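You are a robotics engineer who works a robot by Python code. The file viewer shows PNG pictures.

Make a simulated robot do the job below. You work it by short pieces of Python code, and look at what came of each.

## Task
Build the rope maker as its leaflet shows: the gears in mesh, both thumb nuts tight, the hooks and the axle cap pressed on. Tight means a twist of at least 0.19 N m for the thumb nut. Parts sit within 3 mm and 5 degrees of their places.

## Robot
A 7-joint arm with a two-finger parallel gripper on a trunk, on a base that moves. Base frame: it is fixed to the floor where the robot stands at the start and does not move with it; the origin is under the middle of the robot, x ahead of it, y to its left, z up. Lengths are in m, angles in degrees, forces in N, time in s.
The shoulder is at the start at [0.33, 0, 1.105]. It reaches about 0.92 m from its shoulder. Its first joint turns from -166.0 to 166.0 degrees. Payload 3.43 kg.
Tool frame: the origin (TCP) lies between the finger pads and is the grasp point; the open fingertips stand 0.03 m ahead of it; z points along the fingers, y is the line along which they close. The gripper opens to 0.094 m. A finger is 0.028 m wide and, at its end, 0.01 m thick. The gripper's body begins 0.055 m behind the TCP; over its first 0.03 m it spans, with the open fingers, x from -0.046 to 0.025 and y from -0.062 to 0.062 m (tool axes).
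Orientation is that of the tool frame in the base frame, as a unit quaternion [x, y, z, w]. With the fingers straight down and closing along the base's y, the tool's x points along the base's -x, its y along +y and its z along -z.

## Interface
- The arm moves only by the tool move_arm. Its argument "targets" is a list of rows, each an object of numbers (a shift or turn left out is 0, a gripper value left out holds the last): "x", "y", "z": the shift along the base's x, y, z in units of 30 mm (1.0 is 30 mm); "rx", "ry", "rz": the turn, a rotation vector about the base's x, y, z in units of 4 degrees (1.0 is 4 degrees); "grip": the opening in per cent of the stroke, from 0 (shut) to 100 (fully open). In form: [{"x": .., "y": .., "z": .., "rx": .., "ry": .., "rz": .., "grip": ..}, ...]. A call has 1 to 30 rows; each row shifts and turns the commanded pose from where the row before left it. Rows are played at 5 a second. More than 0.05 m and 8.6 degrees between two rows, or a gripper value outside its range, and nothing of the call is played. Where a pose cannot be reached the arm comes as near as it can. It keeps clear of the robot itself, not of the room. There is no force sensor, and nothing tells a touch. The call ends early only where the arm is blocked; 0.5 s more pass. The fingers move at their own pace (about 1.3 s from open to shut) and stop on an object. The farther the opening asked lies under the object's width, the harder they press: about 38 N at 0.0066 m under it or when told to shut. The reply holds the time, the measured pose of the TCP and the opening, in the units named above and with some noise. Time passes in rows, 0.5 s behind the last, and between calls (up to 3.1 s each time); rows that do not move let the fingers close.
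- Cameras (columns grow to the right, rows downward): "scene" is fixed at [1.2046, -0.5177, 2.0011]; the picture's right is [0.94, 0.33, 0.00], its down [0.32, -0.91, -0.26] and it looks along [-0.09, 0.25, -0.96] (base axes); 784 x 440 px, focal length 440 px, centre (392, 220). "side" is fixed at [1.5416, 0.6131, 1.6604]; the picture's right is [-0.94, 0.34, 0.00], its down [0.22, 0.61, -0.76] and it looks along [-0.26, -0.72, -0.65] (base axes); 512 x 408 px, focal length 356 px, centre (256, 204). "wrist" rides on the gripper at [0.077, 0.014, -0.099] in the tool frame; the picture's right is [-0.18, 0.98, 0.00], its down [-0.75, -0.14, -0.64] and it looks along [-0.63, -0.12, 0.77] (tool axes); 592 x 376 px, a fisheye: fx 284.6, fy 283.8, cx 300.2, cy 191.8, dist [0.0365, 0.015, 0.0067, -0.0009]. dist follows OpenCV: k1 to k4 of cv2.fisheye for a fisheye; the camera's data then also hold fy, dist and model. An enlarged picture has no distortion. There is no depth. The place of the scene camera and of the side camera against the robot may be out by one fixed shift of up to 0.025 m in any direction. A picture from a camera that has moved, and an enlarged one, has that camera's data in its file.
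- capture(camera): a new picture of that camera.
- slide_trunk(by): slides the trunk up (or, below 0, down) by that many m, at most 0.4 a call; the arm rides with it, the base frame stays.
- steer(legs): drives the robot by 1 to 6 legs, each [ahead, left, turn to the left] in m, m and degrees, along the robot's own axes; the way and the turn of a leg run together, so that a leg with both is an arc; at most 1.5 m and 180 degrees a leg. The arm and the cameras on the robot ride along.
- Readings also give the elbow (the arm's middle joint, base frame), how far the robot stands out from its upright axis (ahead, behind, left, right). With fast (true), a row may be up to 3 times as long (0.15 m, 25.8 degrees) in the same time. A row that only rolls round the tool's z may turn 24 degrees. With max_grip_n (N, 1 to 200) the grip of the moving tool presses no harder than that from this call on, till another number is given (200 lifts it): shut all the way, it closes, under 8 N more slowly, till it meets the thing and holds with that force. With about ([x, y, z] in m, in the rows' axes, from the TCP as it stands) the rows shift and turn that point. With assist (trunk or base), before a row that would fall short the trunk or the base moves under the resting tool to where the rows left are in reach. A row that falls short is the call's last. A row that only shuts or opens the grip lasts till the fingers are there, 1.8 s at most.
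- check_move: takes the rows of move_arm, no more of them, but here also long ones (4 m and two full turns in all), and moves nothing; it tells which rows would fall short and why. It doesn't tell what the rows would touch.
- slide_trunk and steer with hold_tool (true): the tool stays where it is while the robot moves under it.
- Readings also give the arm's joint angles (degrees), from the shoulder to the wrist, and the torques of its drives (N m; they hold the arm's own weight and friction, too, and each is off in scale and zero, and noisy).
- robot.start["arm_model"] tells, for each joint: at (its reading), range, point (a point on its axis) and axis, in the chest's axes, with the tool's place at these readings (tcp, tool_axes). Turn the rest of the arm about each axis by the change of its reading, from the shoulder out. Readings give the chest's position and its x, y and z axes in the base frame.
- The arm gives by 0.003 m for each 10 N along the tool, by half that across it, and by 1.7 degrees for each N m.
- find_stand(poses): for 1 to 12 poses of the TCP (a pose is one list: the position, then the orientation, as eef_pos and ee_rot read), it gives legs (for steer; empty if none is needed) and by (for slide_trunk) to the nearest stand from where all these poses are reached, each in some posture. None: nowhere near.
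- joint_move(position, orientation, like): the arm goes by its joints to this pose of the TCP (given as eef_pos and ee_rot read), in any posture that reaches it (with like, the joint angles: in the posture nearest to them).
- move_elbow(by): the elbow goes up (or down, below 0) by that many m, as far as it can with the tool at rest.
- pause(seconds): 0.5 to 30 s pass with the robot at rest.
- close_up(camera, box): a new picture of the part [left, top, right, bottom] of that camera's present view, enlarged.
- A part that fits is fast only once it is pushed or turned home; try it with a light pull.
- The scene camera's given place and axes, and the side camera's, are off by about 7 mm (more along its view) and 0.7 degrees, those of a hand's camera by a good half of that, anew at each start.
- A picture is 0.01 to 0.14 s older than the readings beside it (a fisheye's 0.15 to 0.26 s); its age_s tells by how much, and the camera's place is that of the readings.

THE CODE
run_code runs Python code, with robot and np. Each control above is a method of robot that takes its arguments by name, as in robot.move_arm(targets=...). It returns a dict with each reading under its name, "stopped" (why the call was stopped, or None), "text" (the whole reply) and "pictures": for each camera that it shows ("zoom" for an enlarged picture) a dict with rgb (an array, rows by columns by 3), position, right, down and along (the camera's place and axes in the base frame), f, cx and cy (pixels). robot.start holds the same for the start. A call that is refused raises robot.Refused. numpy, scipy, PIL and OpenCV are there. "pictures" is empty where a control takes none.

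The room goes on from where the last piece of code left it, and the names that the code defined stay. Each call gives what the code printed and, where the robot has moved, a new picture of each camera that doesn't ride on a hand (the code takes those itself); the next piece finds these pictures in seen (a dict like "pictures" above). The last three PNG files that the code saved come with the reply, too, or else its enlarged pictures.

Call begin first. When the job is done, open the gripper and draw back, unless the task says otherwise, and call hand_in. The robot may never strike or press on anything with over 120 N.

Request:
begin()

```text
The code runs in /workdir/runs/start0.
time: 0.0
eef_pos: [0.6534, -0.0354, 1.1366]
ee_rot: [0.0, 1.0, 0.0, -0.001]
opening: 0.0941
joint angles: [62.2, 101.3, -58.5, 112.5, -65.7, 113.5, -121.4]
joint torques: [-0.38, 15.3, 8.37, -2.05, 0.67, -0.12, 0.28]
elbow: [0.528, -0.3038, 1.1972]
trunk travel left (down, up): [-0.3, 0.31]
robot x, y, heading: [0.0016, 0.0067, -0.1]
stands out: [0.762, 0.45, 0.326, 0.378]
chest position: [0.3297, -0.0001, 1.1039]
chest axes: [[1.0, 0.0, -0.0002], [0.0, 1.0, 0.0], [0.0002, 0.0, 1.0]]
at 0 s; pictures: scene, side
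```

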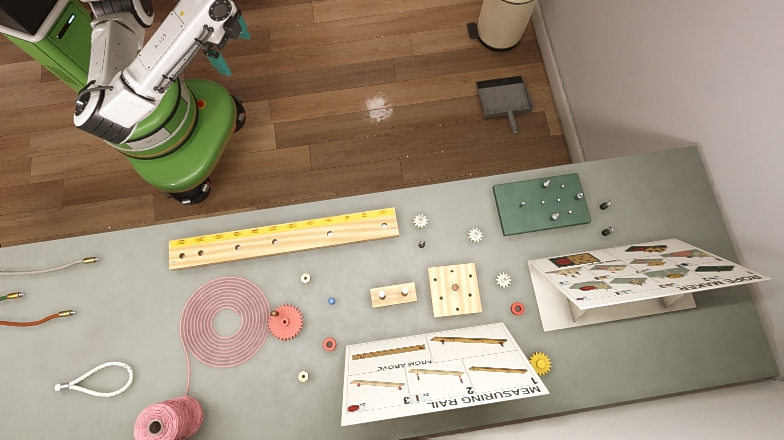

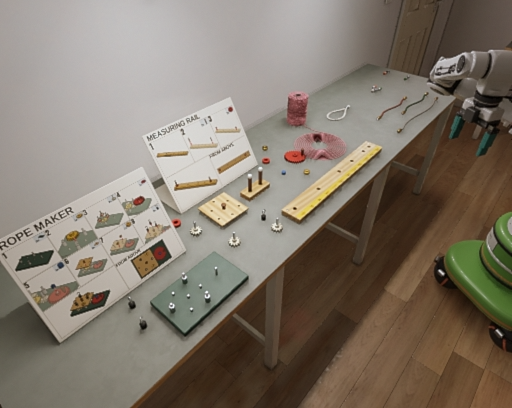

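```python
import json
from PIL import Image
print({k:(v if k!='pictures' else list(v)) for k,v in robot.start.items()})
def save(p,name,scale=1):
    im=Image.fromarray(p['rgb'])
    if scale!=1: im=im.resize((int(im.width*scale),int(im.height*scale)),Image.LANCZOS)
    im.save(name)
r=robot.close_up(camera='side',box=[0,160,190,345])
print(r['text'])
p=r['pictures']['zoom']; print({k:(v if k!='rgb' else v.shape) for k,v in p.items()})
save(p,'a.png')
r=robot.close_up(camera='side',box=[0,190,100,290]); save(r['pictures']['zoom'],'b.png')
r=robot.close_up(camera='side',box=[70,170,170,270]); save(r['pictures']['zoom'],'c.png')
```

```text
{'stopped': None, 'text': 'time: 0.0\neef_pos: [0.6534, -0.0354, 1.1366]\nee_rot: [0.0, 1.0, 0.0, -0.001]\nopening: 0.0941\njoint angles: [62.2, 101.3, -58.5, 112.5, -65.7, 113.5, -121.4]\njoint torques: [-0.38, 15.3, 8.37, -2.05, 0.67, -0.12, 0.28]\nelbow: [0.528, -0.3038, 1.1972]\ntrunk travel left (down, up): [-0.3, 0.31]\nrobot x, y, heading: [0.0016, 0.0067, -0.1]\nstands out: [0.762, 0.45, 0.326, 0.378]\nchest position: [0.3297, -0.0001, 1.1039]\nchest axes: [[1.0, 0.0, -0.0002], [0.0, 1.0, 0.0], [0.0002, 0.0, 1.0]]', 'time': 0.0, 'eef_pos': [0.6534, -0.0354, 1.1366], 'ee_rot': [0.0, 1.0, 0.0, -0.001], 'opening': 0.0941, 'joint angles': [62.2, 101.3, -58.5, 112.5, -65.7, 113.5, -121.4], 'joint torques': [-0.38, 15.3, 8.37, -2.05, 0.67, -0.12, 0.28], 'elbow': [0.528, -0.3038, 1.1972], 'trunk travel left (down, up)': [-0.3, 0.31], 'robot x, y, heading': [0.0016, 0.0067, -0.1], 'stands out': [0.762, 0.45, 0.326, 0.378], 'chest position': [0.3297, -0.0001, 1.1039], 'chest axes': [[1.0, 0.0, -0.0002], [0.0, 1.0, 0.0], [0.0002, 0.0, 1.0]], 'pictures': ['scene', 'wrist', 'side'], 'arm_model': {'at': [62.21, 101.26, -58.47, 112.53, -65.73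, 113.49, -121.4], 'range': [[-164.0, 164.0], [-66.0, 124.0], [-147.0, 147.0], [2.0, 147.0], [-164.0, 164.0], [-115.0, 115.0], [-172.0, 172.0]], 'point': [[-0.0002, 0.0, 0.1003], [-0.0002, 0.0, 0.0003], [0.0507, -0.0965, 0.022], [0.1959, -0.3036, 0.092], [0.2722, -0.2442, 0.1481], [0.3238, -0.0354, 0.2374], [0.3238, -0.0354, 0.1674]], 'axis': [[0.0002, 0.0, -1.0], [-0.8847, -0.4662, -0.0001], [0.4572, -0.8677, 0.1953], [-0.5403, -0.0966, 0.8359], [0.4773, 0.783, 0.399], [-0.8538, 0.5206, -0.0001], [0.0003, 0.0003, -1.0]], 'slides': [False, False, False, False, False, False, False], 'tcp': [0.3238, -0.0353, 0.0324], 'tool_axes': [[-1.0, -0.0005, -0.0003], [-0.0005, 1.0, 0.0003], [0.0003, 0.0003, -1.0]]}}
2.21 times; it has an f, cx and cy of its own
{'position': array([1.5416, 0.6131, 1.6604]), 'right': array([-0.9399,  0.3413,  0.    ]), 'down': array([ 0.2213,  0.6093, -0.7614]), 'along': array([-0.2599, -0.7157, -0.6482]), 'f': 784.9, 'cx': 564.6, 'cy': 97.0, 'age_s': 0.028, 'rgb': (408, 512, 3)}
at 0 s; pictures: a.png, b.png, c.png
```

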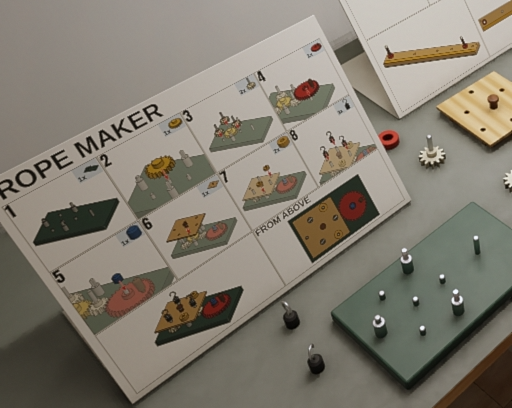

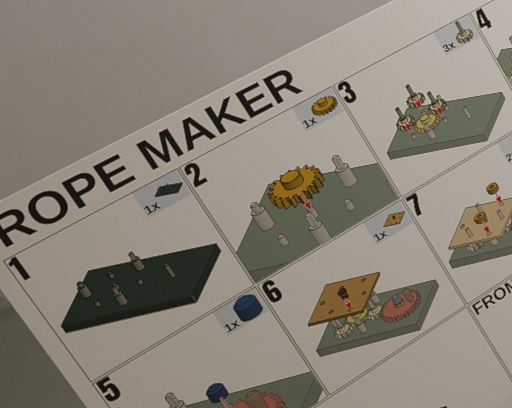

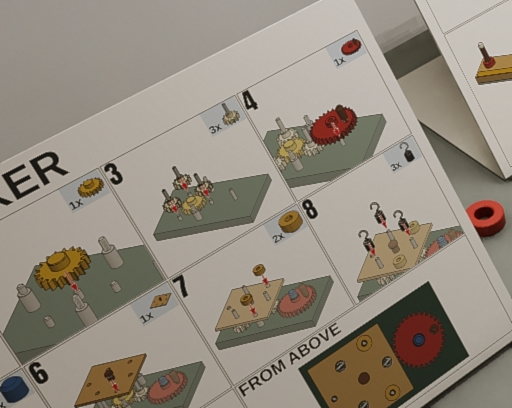

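```python
def zoom(cam,box,name,scale=2):
    r=robot.close_up(camera=cam,box=box); p=r['pictures']['zoom']; save(p,name,scale); return p
zoom('side',[10,255,95,323],'a.png')
zoom('side',[85,220,170,288],'b.png')
zoom('side',[75,175,160,243],'c.png')
```

```text
at 0 s; pictures: a.png, b.png, c.png
```

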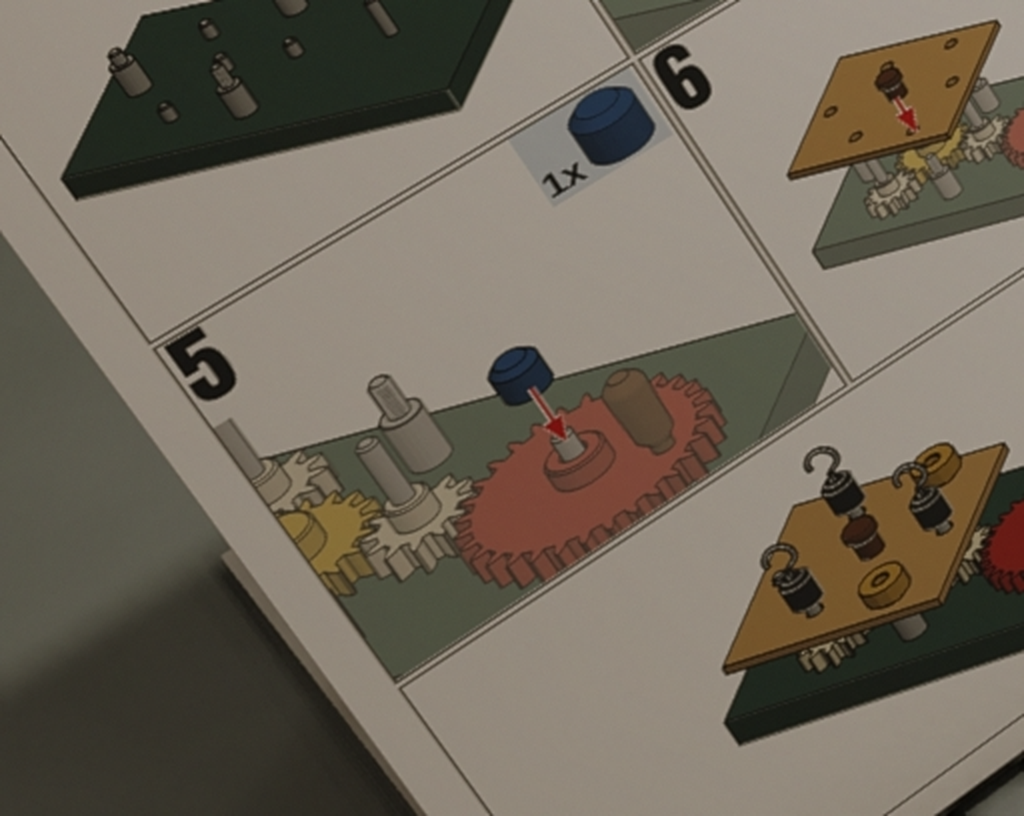

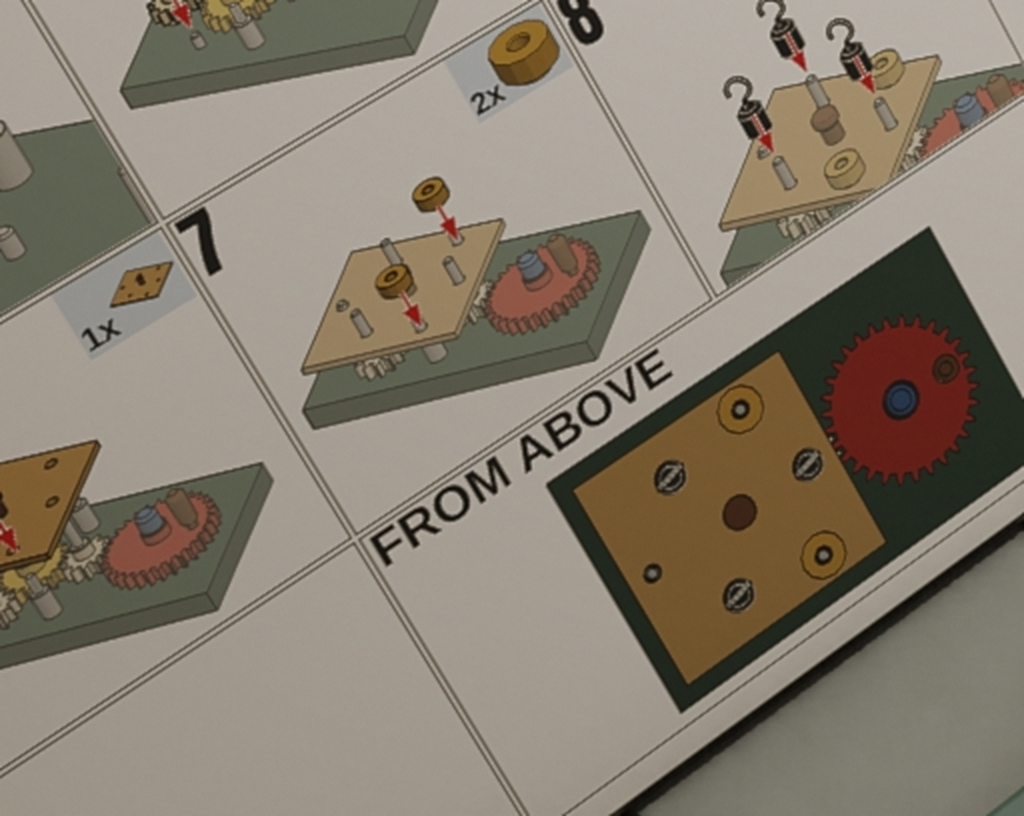

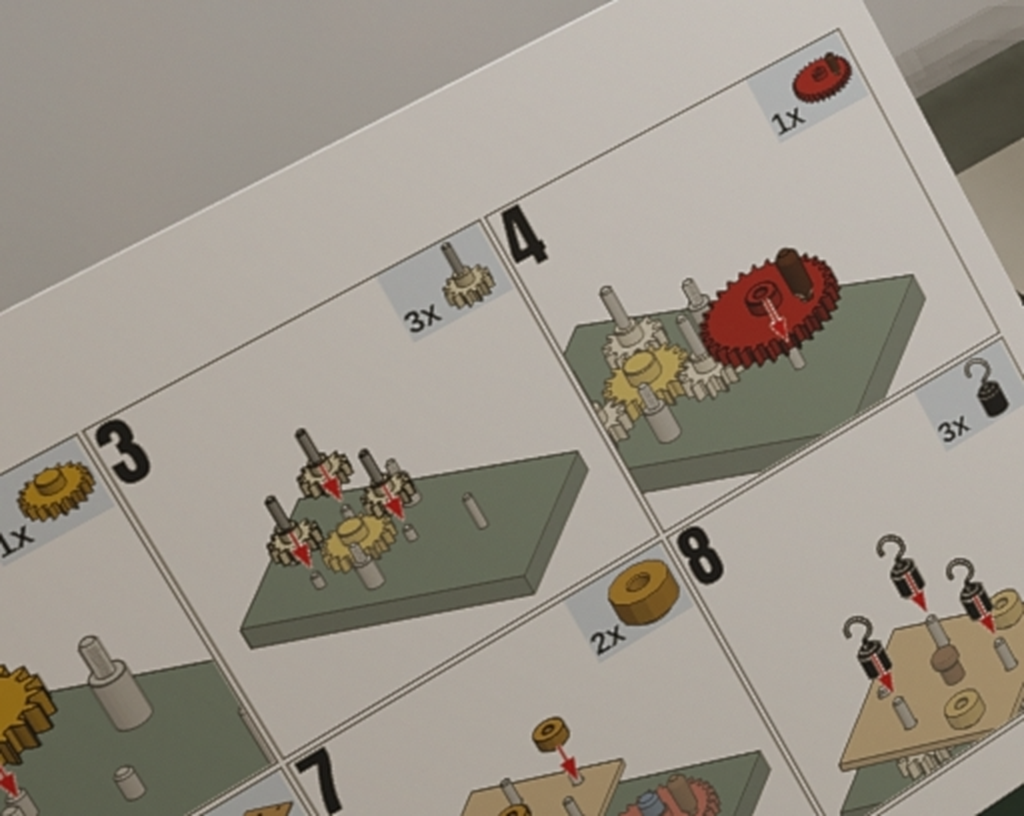

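```python
zoom('scene',[470,160,630,250],'a.png',1.5)
zoom('scene',[360,200,560,330],'b.png',1.5)
zoom('scene',[220,260,420,390],'c.png',1.5)
```

```text
at 0 s; pictures: a.png, b.png, c.png
```

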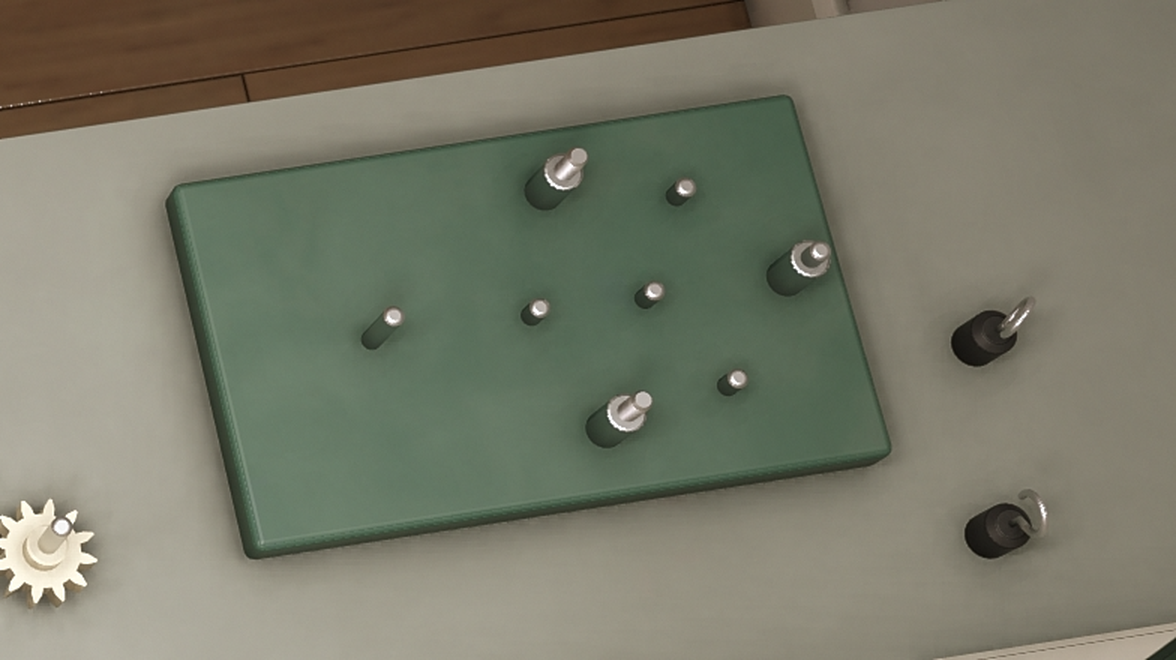

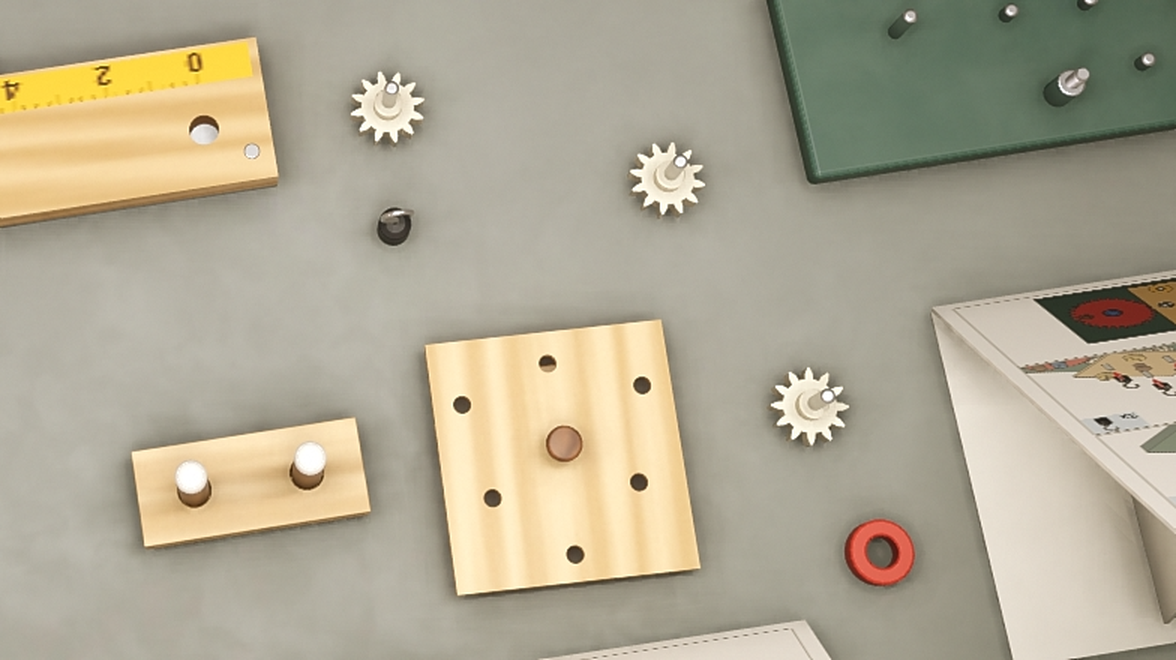

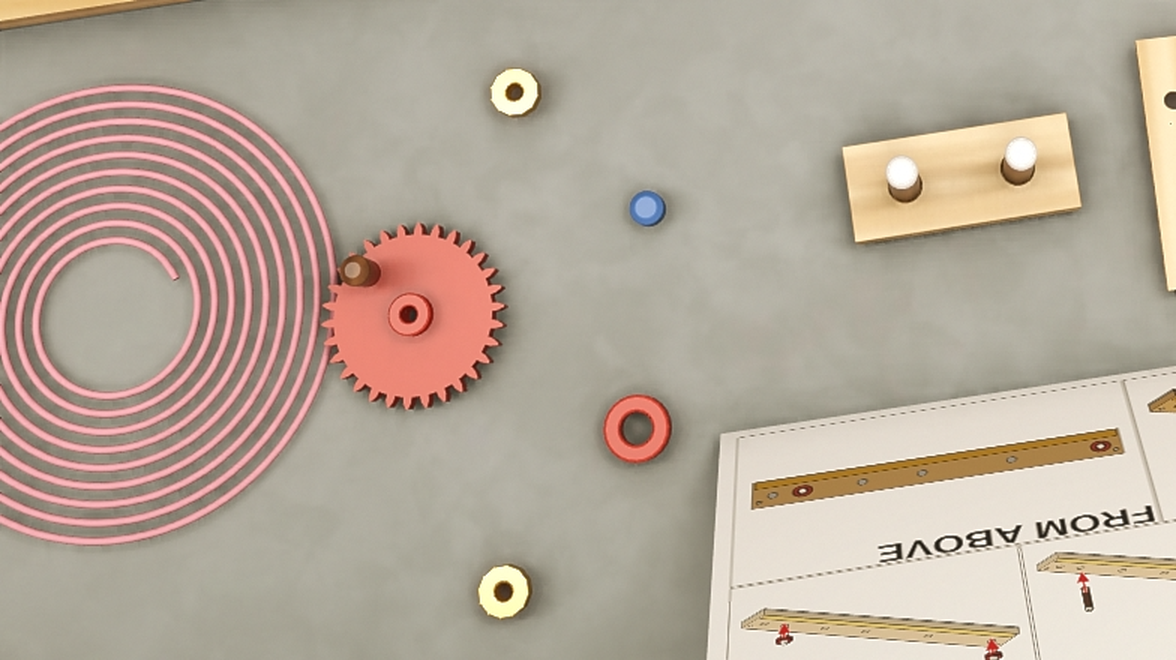

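```python
from scipy.spatial.transform import Rotation as Rot
import cv2
def ray(p,u,v):
    if 'dist' in p and p.get('dist') is not None:
        K=np.array([[p['f'],0,p['cx']],[0,p.get('fy',p['f']),p['cy']],[0,0,1]])
        xy=cv2.fisheye.undistortPoints(np.array([[[u,v]]],float),K,np.array(p['dist'],float))[0,0]
    else: xy=[(u-p['cx'])/p['f'],(v-p['cy'])/p['f']]
    d=xy[0]*np.array(p['right'])+xy[1]*np.array(p['down'])+np.array(p['along'])
    return np.array(p['position'],float),d/np.linalg.norm(d)
def onz(p,u,v,z):
    o,d=ray(p,u,v); return o+d*(z-o[2])/d[2]
def tri(rays):
    A=np.zeros((3,3));b=np.zeros(3)
    for o,d in rays:
        M=np.eye(3)-np.outer(d,d);A+=M;b+=M@o
    x=np.linalg.solve(A,b)
    return x,[float(np.linalg.norm(np.cross(x-o,d))) for o,d in rays]
S=robot.start['pictures']['scene'];D=robot.start['pictures']['side']
np.set_printoptions(precision=4,suppress=True)
print({k:v for k,v in robot.start['pictures']['wrist'].items() if k!='rgb'})
print({k:v for k,v in S.items() if k!='rgb'})
for n,a,b in [('blue',(331.5,301),(283.5,172)),('red',(517.5,309),(176.5,223)),('nut1',(305.5,278),(306.5,171)),('nut2',(303,376),(265,147))]:
    print(n,tri([ray(S,*a),ray(D,*b)]))
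zoom('scene',[470,310,630,400],'a.png',1.5)
zoom('side',[140,130,330,280],'b.png',2)
save(robot.start['pictures']['wrist'],'c.png',1.5)
```

```text
{'position': array([ 0.5773, -0.0208,  1.2377]), 'right': array([0.1842, 0.9829, 0.0006]), 'down': array([ 0.7535, -0.1416,  0.642 ]), 'along': array([ 0.6311, -0.1177, -0.7667]), 'f': 284.6, 'cx': 300.2, 'cy': 191.8, 'fy': 283.8, 'dist': array([ 0.0365,  0.015 ,  0.0067, -0.0009]), 'model': 'fisheye', 'age_s': 0.236}
{'position': array([ 1.2046, -0.5177,  2.0011]), 'right': array([0.9429, 0.333 , 0.    ]), 'down': array([ 0.3213, -0.9098, -0.263 ]), 'along': array([-0.0876,  0.248 , -0.9648]), 'f': 440.3, 'cx': 392.0, 'cy': 220.0, 'age_s': 0.026}
blue (array([ 1.0217, -0.4777,  0.8103]), [0.0030062030271507025, 0.0030062030271510217])
red (array([ 1.4941, -0.3308,  0.8042]), [0.00012179450743545872, 0.00012179450743564798])
nut1 (array([ 0.934 , -0.4443,  0.8164]), [0.0027535356097188827, 0.002753535609718931])
nut2 (array([ 1.0248, -0.6777,  0.8157]), [0.004541656730375877, 0.004541656730376066])
at 0 s; pictures: a.png, b.png, c.png
```

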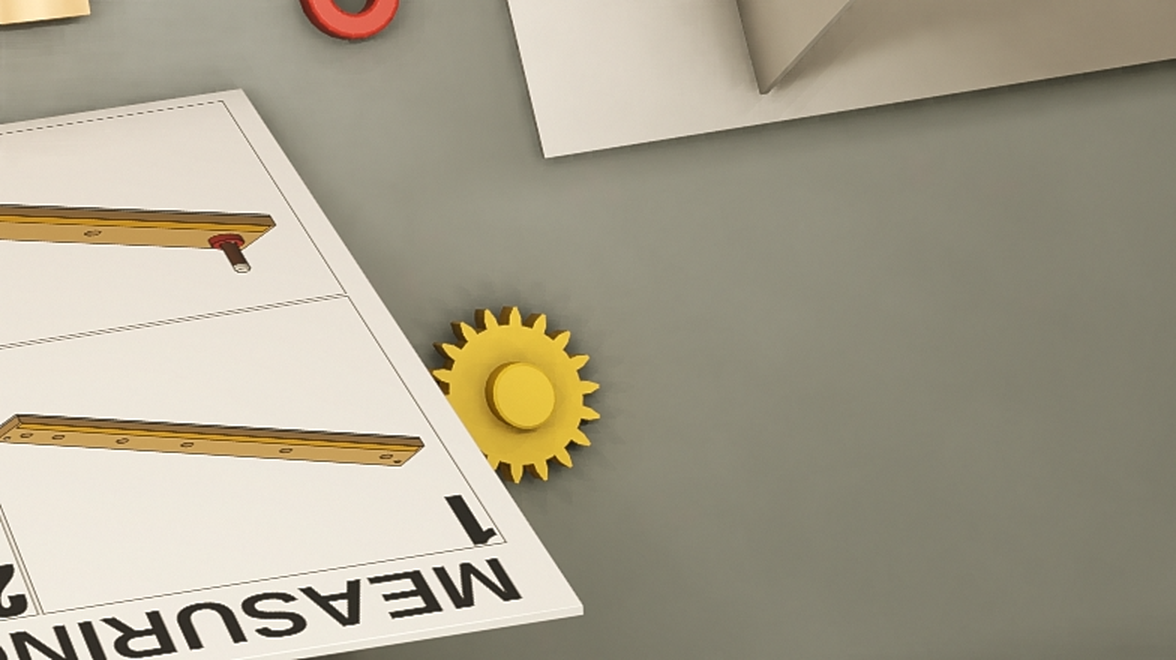

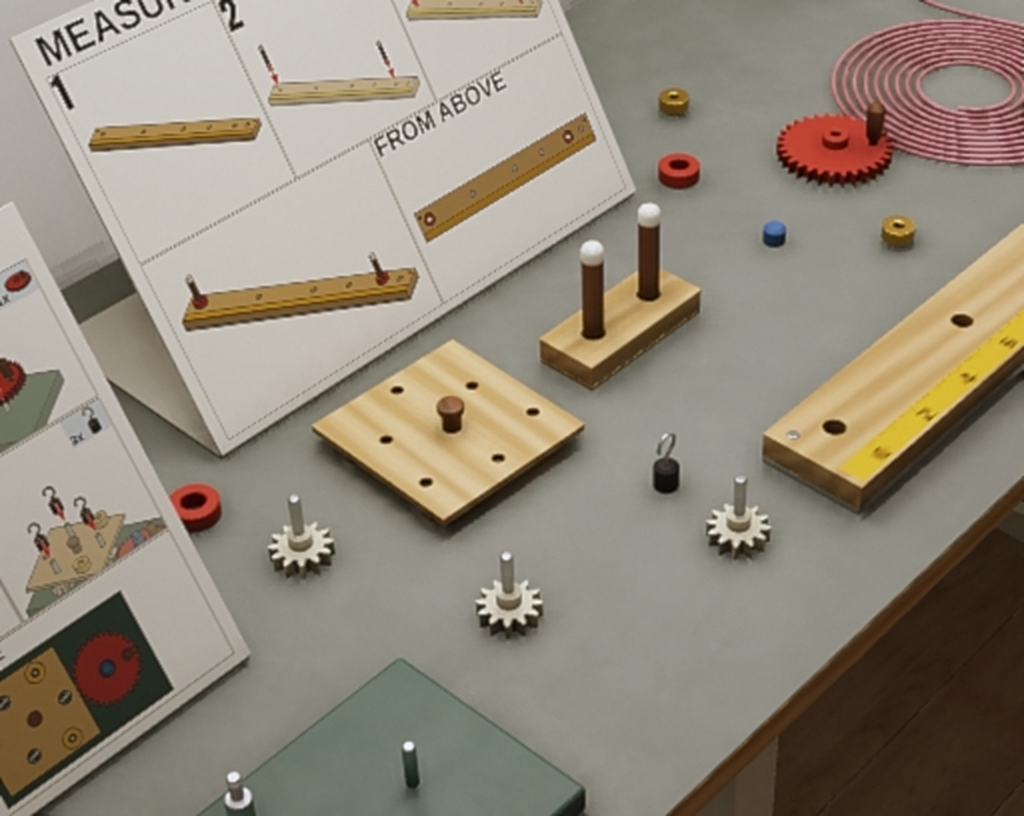

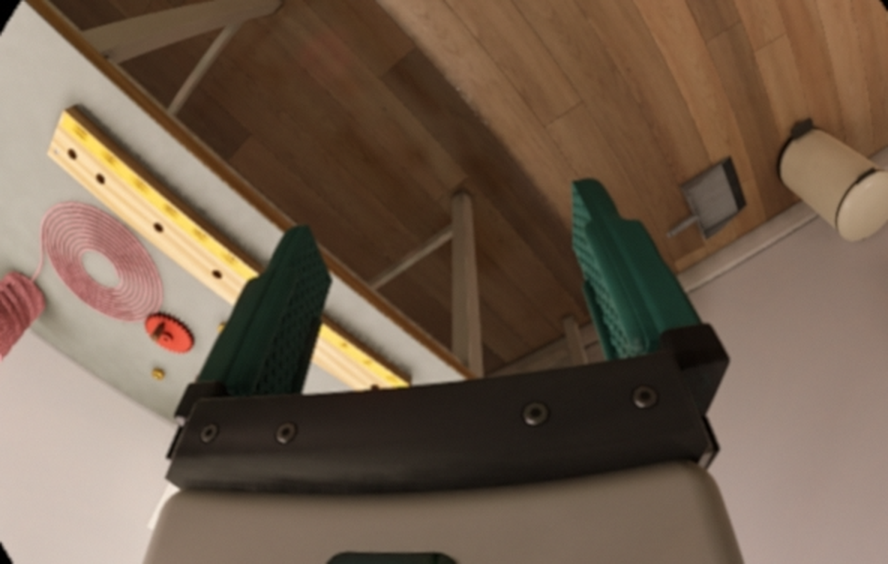

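```python
pts={'edgeL':(0,248),'edgeR':(697,146),'backR':(778,378),'backM':(400,438),'base1':(494,186),'base2':(578,173),'base3':(591,222),'base4':(504,236),
'pinion1':(420,221),'pinion2':(475,235),'pinion3':(503,280),'hook1':(422,245),'hook2':(603,206),'hook3':(605,232),'plate':(455,290),'yellow':(540,364),'red':(286,322),'blue':(331.5,301),'nut1':(305.5,278),'nut2':(303,376),
'L1a':(528,260),'L1b':(544,331),'L1c':(696,307),'L1d':(677,238),'L2a':(346,345),'L2b':(503,322),'pegs':(393,295)}
W={k:onz(S,*v,0.80) for k,v in pts.items()}
e=W['edgeR']-W['edgeL'];ang=np.arctan2(e[1],e[0]);print(np.degrees(ang))
ex=e/np.linalg.norm(e);ey=np.array([-ex[1],ex[0],0])
for k,v in W.items(): print(k,v,'along',round(v@ex,3),'perp',round(v@ey,3))
for n,a,b in [('L1top_left',(770,279),(-8,244)),('L1top_right',(576,308),(142,167)),('L2top1',(549,393),(142,137)),('L2top2',(341,426),(229,97))]:
    x,res=tri([ray(S,*a),ray(D,*b)]);print(n,x,res,x@ex,x@ey)
print('floor stuff')
for n,a in [('dustpan',(478,82)),('dustpan2',(484,119)),('bin',(470,32)),('wall',(533,20)),('wall2',(572,160)),('spot',(378,108))]:
    x=onz(S,*a,0.0);print(n,x,x@ex,x@ey)
for n,a in [('leg1',(271,368)),('leg2',(360,270)),('leg3',(418,192))]:
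    x=onz(D,*a,0.0);print(n,x,x@ex,x@ey)
```

```text
28.23451968050522
edgeL [ 0.0951 -0.6478  0.8   ] along -0.223 perp -0.616
edgeR [1.872  0.3063 0.8   ] along 1.794 perp -0.616
backR [ 2.1734 -0.2756  0.8   ] along 1.784 perp -1.271
backM [ 1.3018 -0.7331  0.8   ] along 0.8 perp -1.262
base1 [ 1.3394 -0.0149  0.8   ] along 1.173 perp -0.647
base2 [1.559  0.1052 0.8   ] along 1.423 perp -0.645
base3 [ 1.6274 -0.0273  0.8   ] along 1.421 perp -0.794
base4 [ 1.4067 -0.1483  0.8   ] along 1.169 perp -0.796
pinion1 [ 1.1711 -0.1854  0.8   ] along 0.944 perp -0.717
pinion2 [ 1.3293 -0.1726  0.8   ] along 1.089 perp -0.781
pinion3 [ 1.4373 -0.2681  0.8   ] along 1.139 perp -0.916
hook1 [ 1.1983 -0.2492  0.8   ] along 0.938 perp -0.786
hook2 [1.6492 0.0305 0.8   ] along 1.467 perp -0.753
hook3 [ 1.6708 -0.0428  0.8   ] along 1.452 perp -0.828
plate [ 1.322  -0.3375  0.8   ] along 1.005 perp -0.923
yellow [ 1.5869 -0.4464  0.8   ] along 1.187 perp -1.144
red [ 0.9234 -0.568   0.8   ] along 0.545 perp -0.937
blue [ 1.0172 -0.4764  0.8   ] along 0.671 perp -0.901
nut1 [ 0.9276 -0.4423  0.8   ] along 0.608 perp -0.829
nut2 [ 1.018  -0.6785  0.8   ] along 0.576 perp -1.079
L1a [ 1.4875 -0.1919  0.8   ] along 1.22 perp -0.873
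L1b [ 1.5761 -0.3621  0.8   ] along 1.217 perp -1.065
L1c [ 1.9452 -0.1655  0.8   ] along 1.635 perp -1.066
L1d [1.8644 0.0072 0.8   ] along 1.646 perp -0.876
L2a [ 1.095  -0.5698  0.8   ] along 0.695 perp -1.02
L2b [ 1.4675 -0.3758  0.8   ] along 1.115 perp -1.025
pegs [ 1.168  -0.4061  0.8   ] along 0.837 perp -0.91
L1top_left [ 1.9242 -0.1291  1.0569] [0.0021000370480874333, 0.002100037048087568] 1.6341751400752622 -1.0240414227119223
L1top_right [ 1.5553 -0.3275  1.0554] [0.005905739102154202, 0.005905739102154092] 1.2153217482945442 -1.0243451693199976
L2top1 [ 1.5388 -0.5099  1.0561] [0.0024064456619820327, 0.0024064456619820643] 1.1144523038513565 -1.1772085259661837
L2top2 [ 1.1708 -0.7063  1.0613] [0.006585129329573595, 0.006585129329573418] 0.6973268880841623 -1.1761416385526322
floor stuff
dustpan [1.1952 0.8389 0.    ] 1.4498952814094541 0.1736708243263161
dustpan2 [1.2836 0.6467 0.    ] 1.4368165363218823 -0.03753105130645937
bin [1.069  1.1148 0.    ] 1.4692162013870849 0.47638863033013756
wall [1.3665 1.3001 0.    ] 1.8189899428132554 0.4989297593693895
wall2 [1.7519 0.5768 0.    ] 1.8163776862958587 -0.3205988681538009
spot [0.7604 0.5272 0.    ] 0.9193305381312883 0.10471728455411933
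leg1 [ 1.2133 -0.0858  0.    ] 1.0283302462027084 -0.6496134009280534
leg2 [ 0.5036 -0.4448  0.    ] 0.2331909332687151 -0.6301368075585485
leg3 [-0.3126 -0.9362  0.    ] -0.7183279388594261 -0.6769617054589457
at 0 s; pictures: none, as the robot has not moved
```

```python
zoom('scene',[0,0,400,225],'a.png',1.3)
zoom('scene',[300,0,600,170],'b.png',1.3)
zoom('side',[300,30,512,400],'c.png',2)
for n,a,z in [('front1',(238,105),0.2),('front2',(190,190),0.2),('front3',(222,150),0.2),('wheel',(195,200),0.05)]:
    print(n,onz(S,*a,z))
```

```text
front1 [0.197  0.2243 0.2   ]
front2 [ 0.1735 -0.2187  0.2   ]
front3 [ 0.2236 -0.0024  0.2   ]
wheel [ 0.1315 -0.2303  0.05  ]
at 0 s; pictures: a.png, b.png, c.png
```

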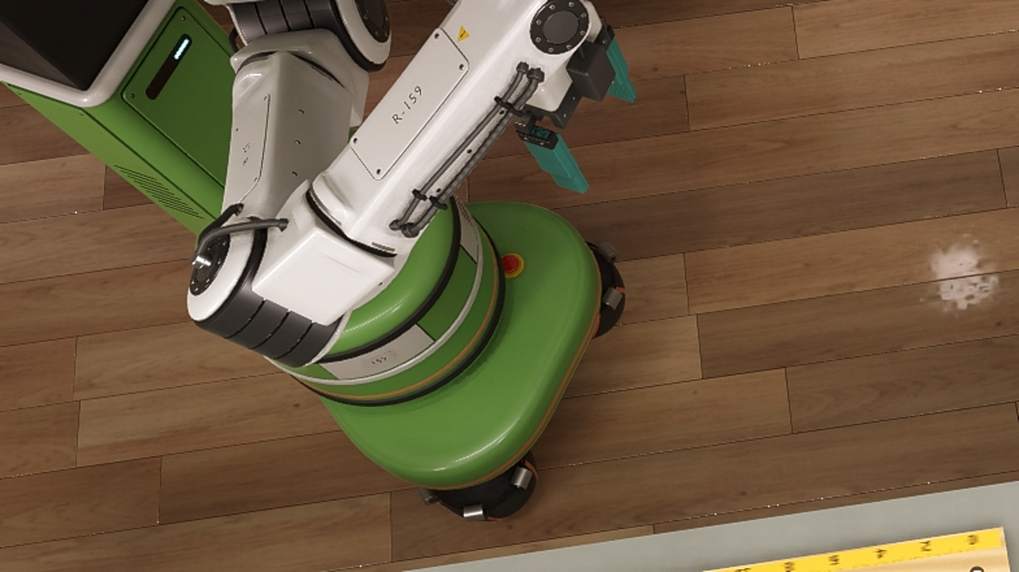

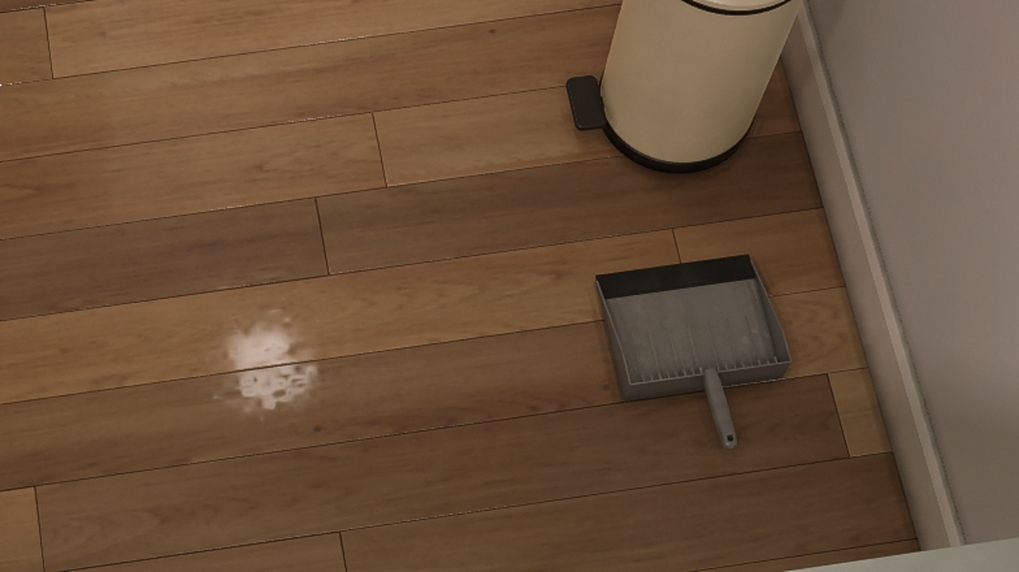

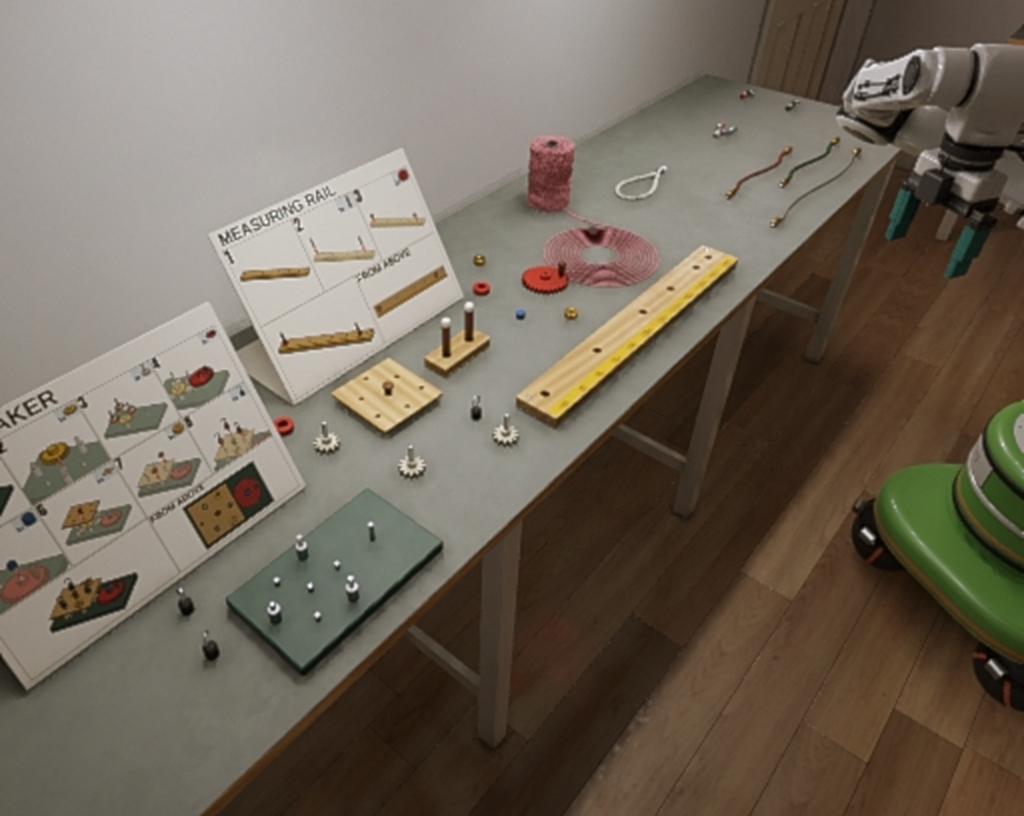

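```python
r=robot.slide_trunk(by=0.15);print(r['text'])
r=robot.steer(legs=[[0,0,-61.7]]);print(r['text'])
r=robot.steer(legs=[[0.05,0.75,0]]);print(r['text'])
```

```text
time: 2.5
eef_pos: [0.6536, -0.0347, 1.2849]
ee_rot: [0.0, 1.0, 0.0, -0.001]
opening: 0.0941
joint angles: [62.2, 101.3, -58.5, 112.6, -65.7, 113.4, -121.4]
joint torques: [-1.4, 15.85, 8.26, -1.65, 0.76, -0.01, 0.21]
elbow: [0.5258, -0.3018, 1.3464]
trunk travel left (down, up): [-0.45, 0.16]
robot x, y, heading: [0.0016, 0.0067, -0.1]
stands out: [0.762, 0.45, 0.326, 0.378]
chest position: [0.3303, -0.0008, 1.2549]
chest axes: [[1.0, 0.0, -0.0002], [0.0, 1.0, 0.0], [0.0002, 0.0, 1.0]]
time: 5.5
eef_pos: [0.2871, -0.5894, 1.2866]
ee_rot: [0.507, 0.862, 0.0, 0.0]
opening: 0.0941
joint angles: [62.2, 101.3, -58.5, 112.5, -65.7, 113.5, -121.4]
joint torques: [-0.69, 16.07, 7.75, -1.69, 0.74, -0.08, 0.23]
elbow: [-0.0068, -0.6079, 1.3437]
trunk travel left (down, up): [-0.45, 0.16]
robot x, y, heading: [-0.0026, 0.0039, -61.0]
stands out: [0.762, 0.45, 0.314, 0.378]
chest position: [0.1593, -0.2886, 1.2542]
chest axes: [[0.4858, -0.8741, -0.0002], [0.8741, 0.4858, 0.0001], [0.0, -0.0002, 1.0]]
time: 9.9
eef_pos: [0.9681, -0.2677, 1.2858]
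ee_rot: [0.507, 0.862, 0.0, 0.0]
opening: 0.0941
joint angles: [62.2, 101.3, -58.5, 112.5, -65.7, 113.5, -121.4]
joint torques: [-0.68, 15.39, 8.11, -2.02, 0.74, -0.12, 0.18]
elbow: [0.6722, -0.2849, 1.3475]
trunk travel left (down, up): [-0.45, 0.16]
robot x, y, heading: [0.6858, 0.3223, -61.1]
stands out: [0.762, 0.45, 0.339, 0.378]
chest position: [0.8442, 0.0311, 1.2548]
chest axes: [[0.4839, -0.8751, -0.0002], [0.8751, 0.4839, 0.0], [0.0001, -0.0002, 1.0]]
at 10 s; pictures: scene, side
```

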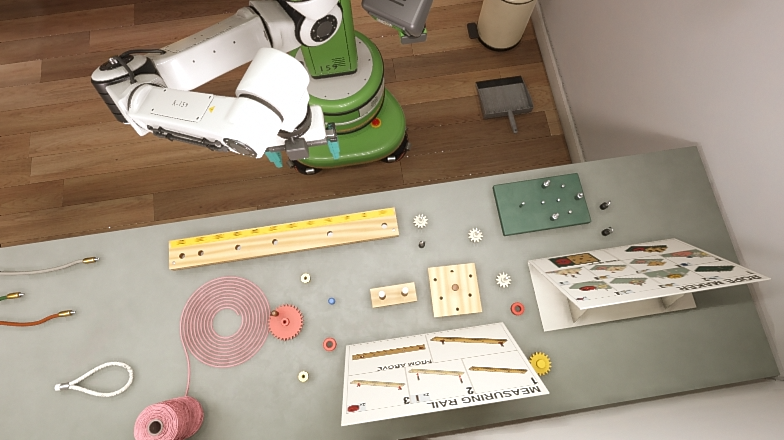

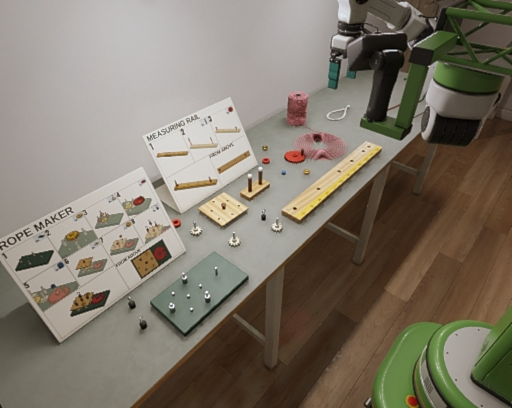

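```python
r=robot.steer(legs=[[0.04,0.27,-0.7]]);print(r['text'])
for i in range(6):
    r=robot.pause(seconds=0.5);print(r['time'],r['eef_pos'],r['ee_rot'],r['joint angles'],r['chest position'],r['opening'])
for i in range(4):
    r=robot.capture(camera='wrist');p=r['pictures']['wrist'];print(r.keys(),p['position'],p['right'],p['along'],p['age_s'])
print(r['text'])
save(p,'a.png',1.5)
```

```text
time: 12.0
eef_pos: [1.2202, -0.1771, 1.287]
ee_rot: [0.513, 0.858, -0.001, 0.001]
opening: 0.0941
joint angles: [62.2, 101.3, -58.5, 112.5, -65.7, 113.5, -121.4]
joint torques: [-0.35, 15.42, 8.06, -2.02, 0.62, -0.14, 0.25]
elbow: [0.9215, -0.1929, 1.3464]
trunk travel left (down, up): [-0.45, 0.16]
robot x, y, heading: [0.9437, 0.4177, -61.8]
stands out: [0.762, 0.45, 0.315, 0.378]
chest position: [1.098, 0.1258, 1.2535]
chest axes: [[0.4732, -0.8809, -0.0001], [0.8809, 0.4732, -0.0001], [0.0002, 0.0, 1.0]]
12.5 [1.2198, -0.1773, 1.287] [0.513, 0.858, -0.001, 0.001] [62.2, 101.3, -58.5, 112.5, -65.7, 113.5, -121.4] [1.0976, 0.1256, 1.2535] 0.0941
13.0 [1.2198, -0.1773, 1.2869] [0.513, 0.858, -0.001, 0.001] [62.2, 101.3, -58.5, 112.5, -65.7, 113.5, -121.4] [1.0976, 0.1256, 1.2535] 0.0941
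13.5 [1.2198, -0.1773, 1.287] [0.513, 0.858, -0.001, 0.001] [62.2, 101.3, -58.5, 112.5, -65.7, 113.5, -121.4] [1.0976, 0.1256, 1.2535] 0.0941
14.1 [1.2198, -0.1773, 1.287] [0.513, 0.858, -0.001, 0.001] [62.2, 101.3, -58.5, 112.5, -65.7, 113.5, -121.4] [1.0976, 0.1256, 1.2535] 0.0941
14.6 [1.2198, -0.1773, 1.287] [0.513, 0.858, -0.001, 0.001] [62.2, 101.3, -58.5, 112.5, -65.7, 113.5, -121.4] [1.0976, 0.1256, 1.2535] 0.0941
15.1 [1.2198, -0.1773, 1.287] [0.513, 0.858, -0.001, 0.001] [62.2, 101.3, -58.5, 112.5, -65.7, 113.5, -121.4] [1.0976, 0.1256, 1.2535] 0.0941
dict_keys(['stopped', 'text', 'taken', 'pictures']) [ 1.1953 -0.1004  1.3865] [0.9526 0.3042 0.0003] [ 0.1954 -0.6113 -0.7669] 0.237
dict_keys(['stopped', 'text', 'taken', 'pictures']) [ 1.1953 -0.1004  1.3865] [0.9526 0.3042 0.0003] [ 0.1954 -0.6113 -0.7669] 0.237
dict_keys(['stopped', 'text', 'taken', 'pictures']) [ 1.1953 -0.1004  1.3865] [0.9526 0.3042 0.0003] [ 0.1954 -0.6113 -0.7669] 0.237
dict_keys(['stopped', 'text', 'taken', 'pictures']) [ 1.1953 -0.1004  1.3865] [0.9526 0.3042 0.0003] [ 0.1954 -0.6113 -0.7669] 0.237
taken
at 15 s; pictures: scene, side, a.png
```

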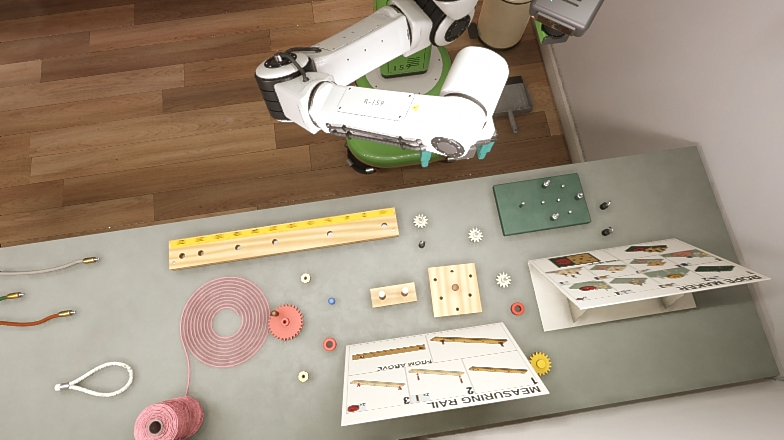

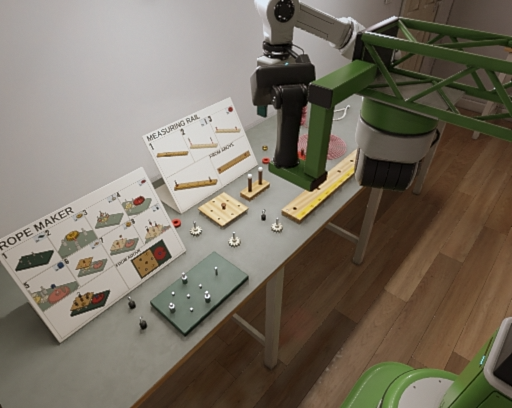

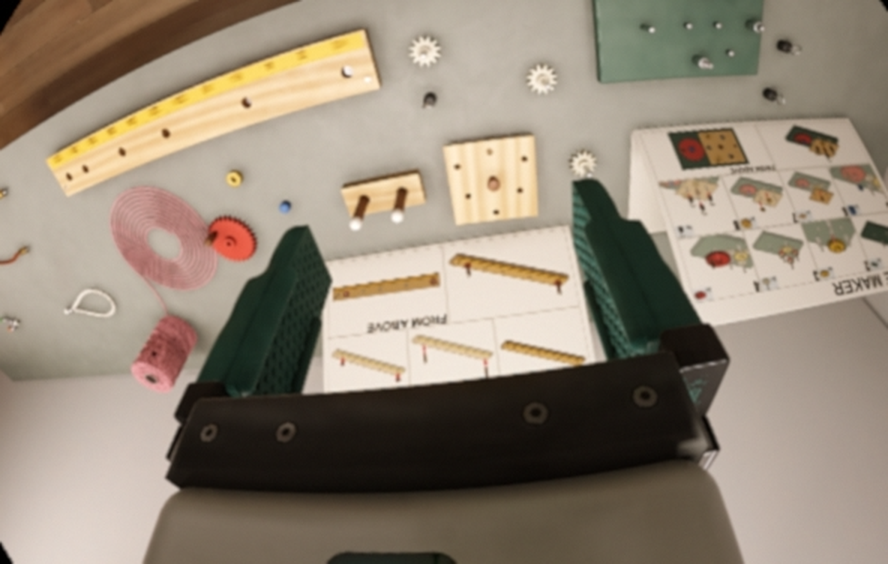

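```python
import time
TA=np.radians(28.23)
RT=Rot.from_euler('z',TA).as_matrix()   # table->base
def T2B(v): return RT@np.array(v,float)
def B2T(v): return RT.T@np.array(v,float)
R0=np.array([[0,1,0],[1,0,0],[0,0,-1.]]) # cols: tool x=+p, y=+a, z=down
def Rt(yaw=0,tilt=0,roll=0):
    # yaw about vertical; tilt about tool y; roll about tool x
    return Rot.from_euler('z',yaw,degrees=True).as_matrix()@R0@Rot.from_euler('y',tilt,degrees=True).as_matrix()@Rot.from_euler('x',roll,degrees=True).as_matrix()
class St: pass
st=St()
def upd(r):
    st.r=r; st.p=B2T(r['eef_pos']); st.R=RT.T@Rot.from_quat(r['ee_rot']).as_matrix(); st.open=r['opening']; st.q=np.array(r['joint angles']); st.tau=np.array(r['joint torques'])
    st.chest=B2T(r['chest position']); st.elbow=B2T(r['elbow'])
    return r
def yawof(R):
    M=R@R0.T; return np.degrees(np.arctan2(M[1,0],M[0,0]))
def show(tag=''):
    print(tag,'t',st.r['time'],'p',st.p,'yaw %.2f'%yawof(st.R),'z-ax',st.R[:,2],'open',st.open,'q',st.q,'stopped',st.r['stopped'])
def sync():
    st.cp=st.p.copy(); st.cR=st.R.copy()
def mkrows(p0,Ra,p1,Rb,step=0.025,rstep=6,grip=None,n=None):
    dp=T2B(p1-p0); rv=np.degrees(Rot.from_matrix(RT@Rb@Ra.T@RT.T).as_rotvec())
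    if n is None: n=int(max(1,np.ceil(np.linalg.norm(dp)/step-1e-9),np.ceil(np.linalg.norm(rv)/rstep-1e-9)))
    rows=[]
    for i in range(n):
        d=dict(x=float(dp[0]/n/0.03),y=float(dp[1]/n/0.03),z=float(dp[2]/n/0.03),rx=float(rv[0]/n/4),ry=float(rv[1]/n/4),rz=float(rv[2]/n/4))
        if grip is not None: d['grip']=float(grip)
        rows.append(d)
    return rows
def play(rows,**kw):
    for i in range(0,len(rows),30):
        r=upd(robot.move_arm(targets=rows[i:i+30],**kw))
        if r['stopped']:
            print('STOPPED',r['stopped']); sync(); raise RuntimeError(r['text'])
    return r
def cgo(p=None,R=None,step=0.025,rstep=6,grip=None,n=None,**kw):
    # move the commanded pose to p,R
    p=st.cp.copy() if p is None else np.array(p,float); R=st.cR if R is None else R
    rows=mkrows(st.cp,st.cR,p,R,step,rstep,grip,n)
    r=play(rows,**kw); st.cp=p; st.cR=R; return r
def check(p,R):
    rows=mkrows(st.cp,st.cR,np.array(p,float),R,0.05,15)
    return robot.check_move(targets=rows[:30])['text']
upd(robot.pause(seconds=0.5));sync();show()
print(st.chest,st.elbow)
print(check([1.28,-0.70,1.0],Rt(0)))
```

```text
 t 15.6 p [ 0.9908 -0.7332  1.287 ] yaw 0.02 z-ax [-0.0007 -0.0027 -1.    ] open 0.0941 q [  62.2  101.3  -58.5  112.5  -65.7  113.5 -121.4] stopped None
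[ 1.0265 -0.4085  1.2535] [ 0.7206 -0.6058  1.3464]
every row is in reach
at 16 s; pictures: scene, side
```

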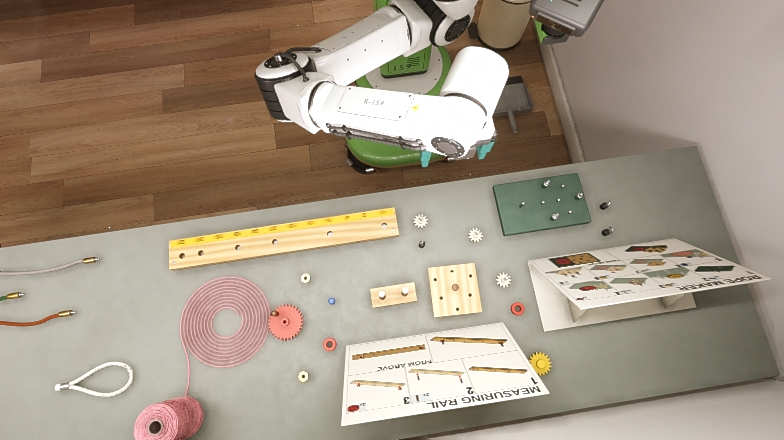

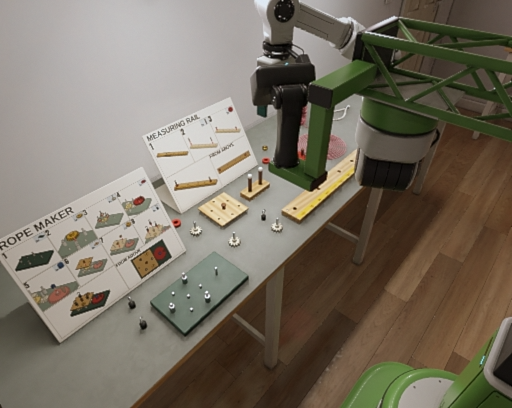

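```python
cgo([1.28,-0.70,1.15],Rt(0));show()
cgo([1.30,-0.70,0.97],Rt(0));show();print(st.p-st.cp,st.chest,st.elbow)
upd(robot.pause(seconds=0.5));show()
p=robot.capture(camera='wrist')['pictures']['wrist'];save(p,'a.png',1.5)
r=robot.close_up(camera='wrist',box=[150,0,450,190]);z=r['pictures']['zoom'];print(r['text'],{k:(v if k!='rgb' else v.shape) for k,v in z.items()});save(z,'b.png',1.5)
print({k:(v if k!='rgb' else v.shape) for k,v in p.items()})
```

```text
t 18.5 p [ 1.2815 -0.7003  1.1507] yaw 0.02 z-ax [-0.0017 -0.001  -1.    ] open 0.0941 q [ 17.1 105.  -85.1 112.5 -74.3  88.8 -84.1] stopped None
 t 21.2 p [ 1.3016 -0.6986  0.9709] yaw 0.18 z-ax [-0.0017 -0.001  -1.    ] open 0.0941 q [  11.2   90.9 -103.3  110.6  -93.9   77.2  -80.3] stopped None
[0.0016 0.0014 0.0009] [ 1.0266 -0.4086  1.253 ] [ 0.9885 -0.7789  1.2523]
 t 21.7 p [ 1.3014 -0.6986  0.9712] yaw 0.18 z-ax [-0.0017 -0.001  -1.    ] open 0.0941 q [  11.2   90.9 -103.3  110.6  -93.9   77.2  -80.3] stopped None
1.55 times; it has an f, cx and cy of its own {'position': array([1.4528, 0.0743, 1.0711]), 'right': array([0.9532, 0.3023, 0.0009]), 'down': array([ 0.2314, -0.7316,  0.6412]), 'along': array([ 0.1945, -0.611 , -0.7674]), 'f': 441.2, 'cx': 296.3, 'cy': 486.9, 'age_s': 0.22, 'rgb': (592, 592, 3)}
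{'position': array([1.4528, 0.0743, 1.0711]), 'right': array([0.9532, 0.3023, 0.0009]), 'down': array([ 0.2314, -0.7316,  0.6412]), 'along': array([ 0.1945, -0.611 , -0.7674]), 'f': 284.6, 'cx': 300.2, 'cy': 191.8, 'fy': 283.8, 'dist': array([ 0.0365,  0.015 ,  0.0067, -0.0009]), 'model': 'fisheye', 'age_s': 0.22, 'rgb': (376, 592, 3)}
at 22 s; pictures: scene, side, a.png, b.png
```

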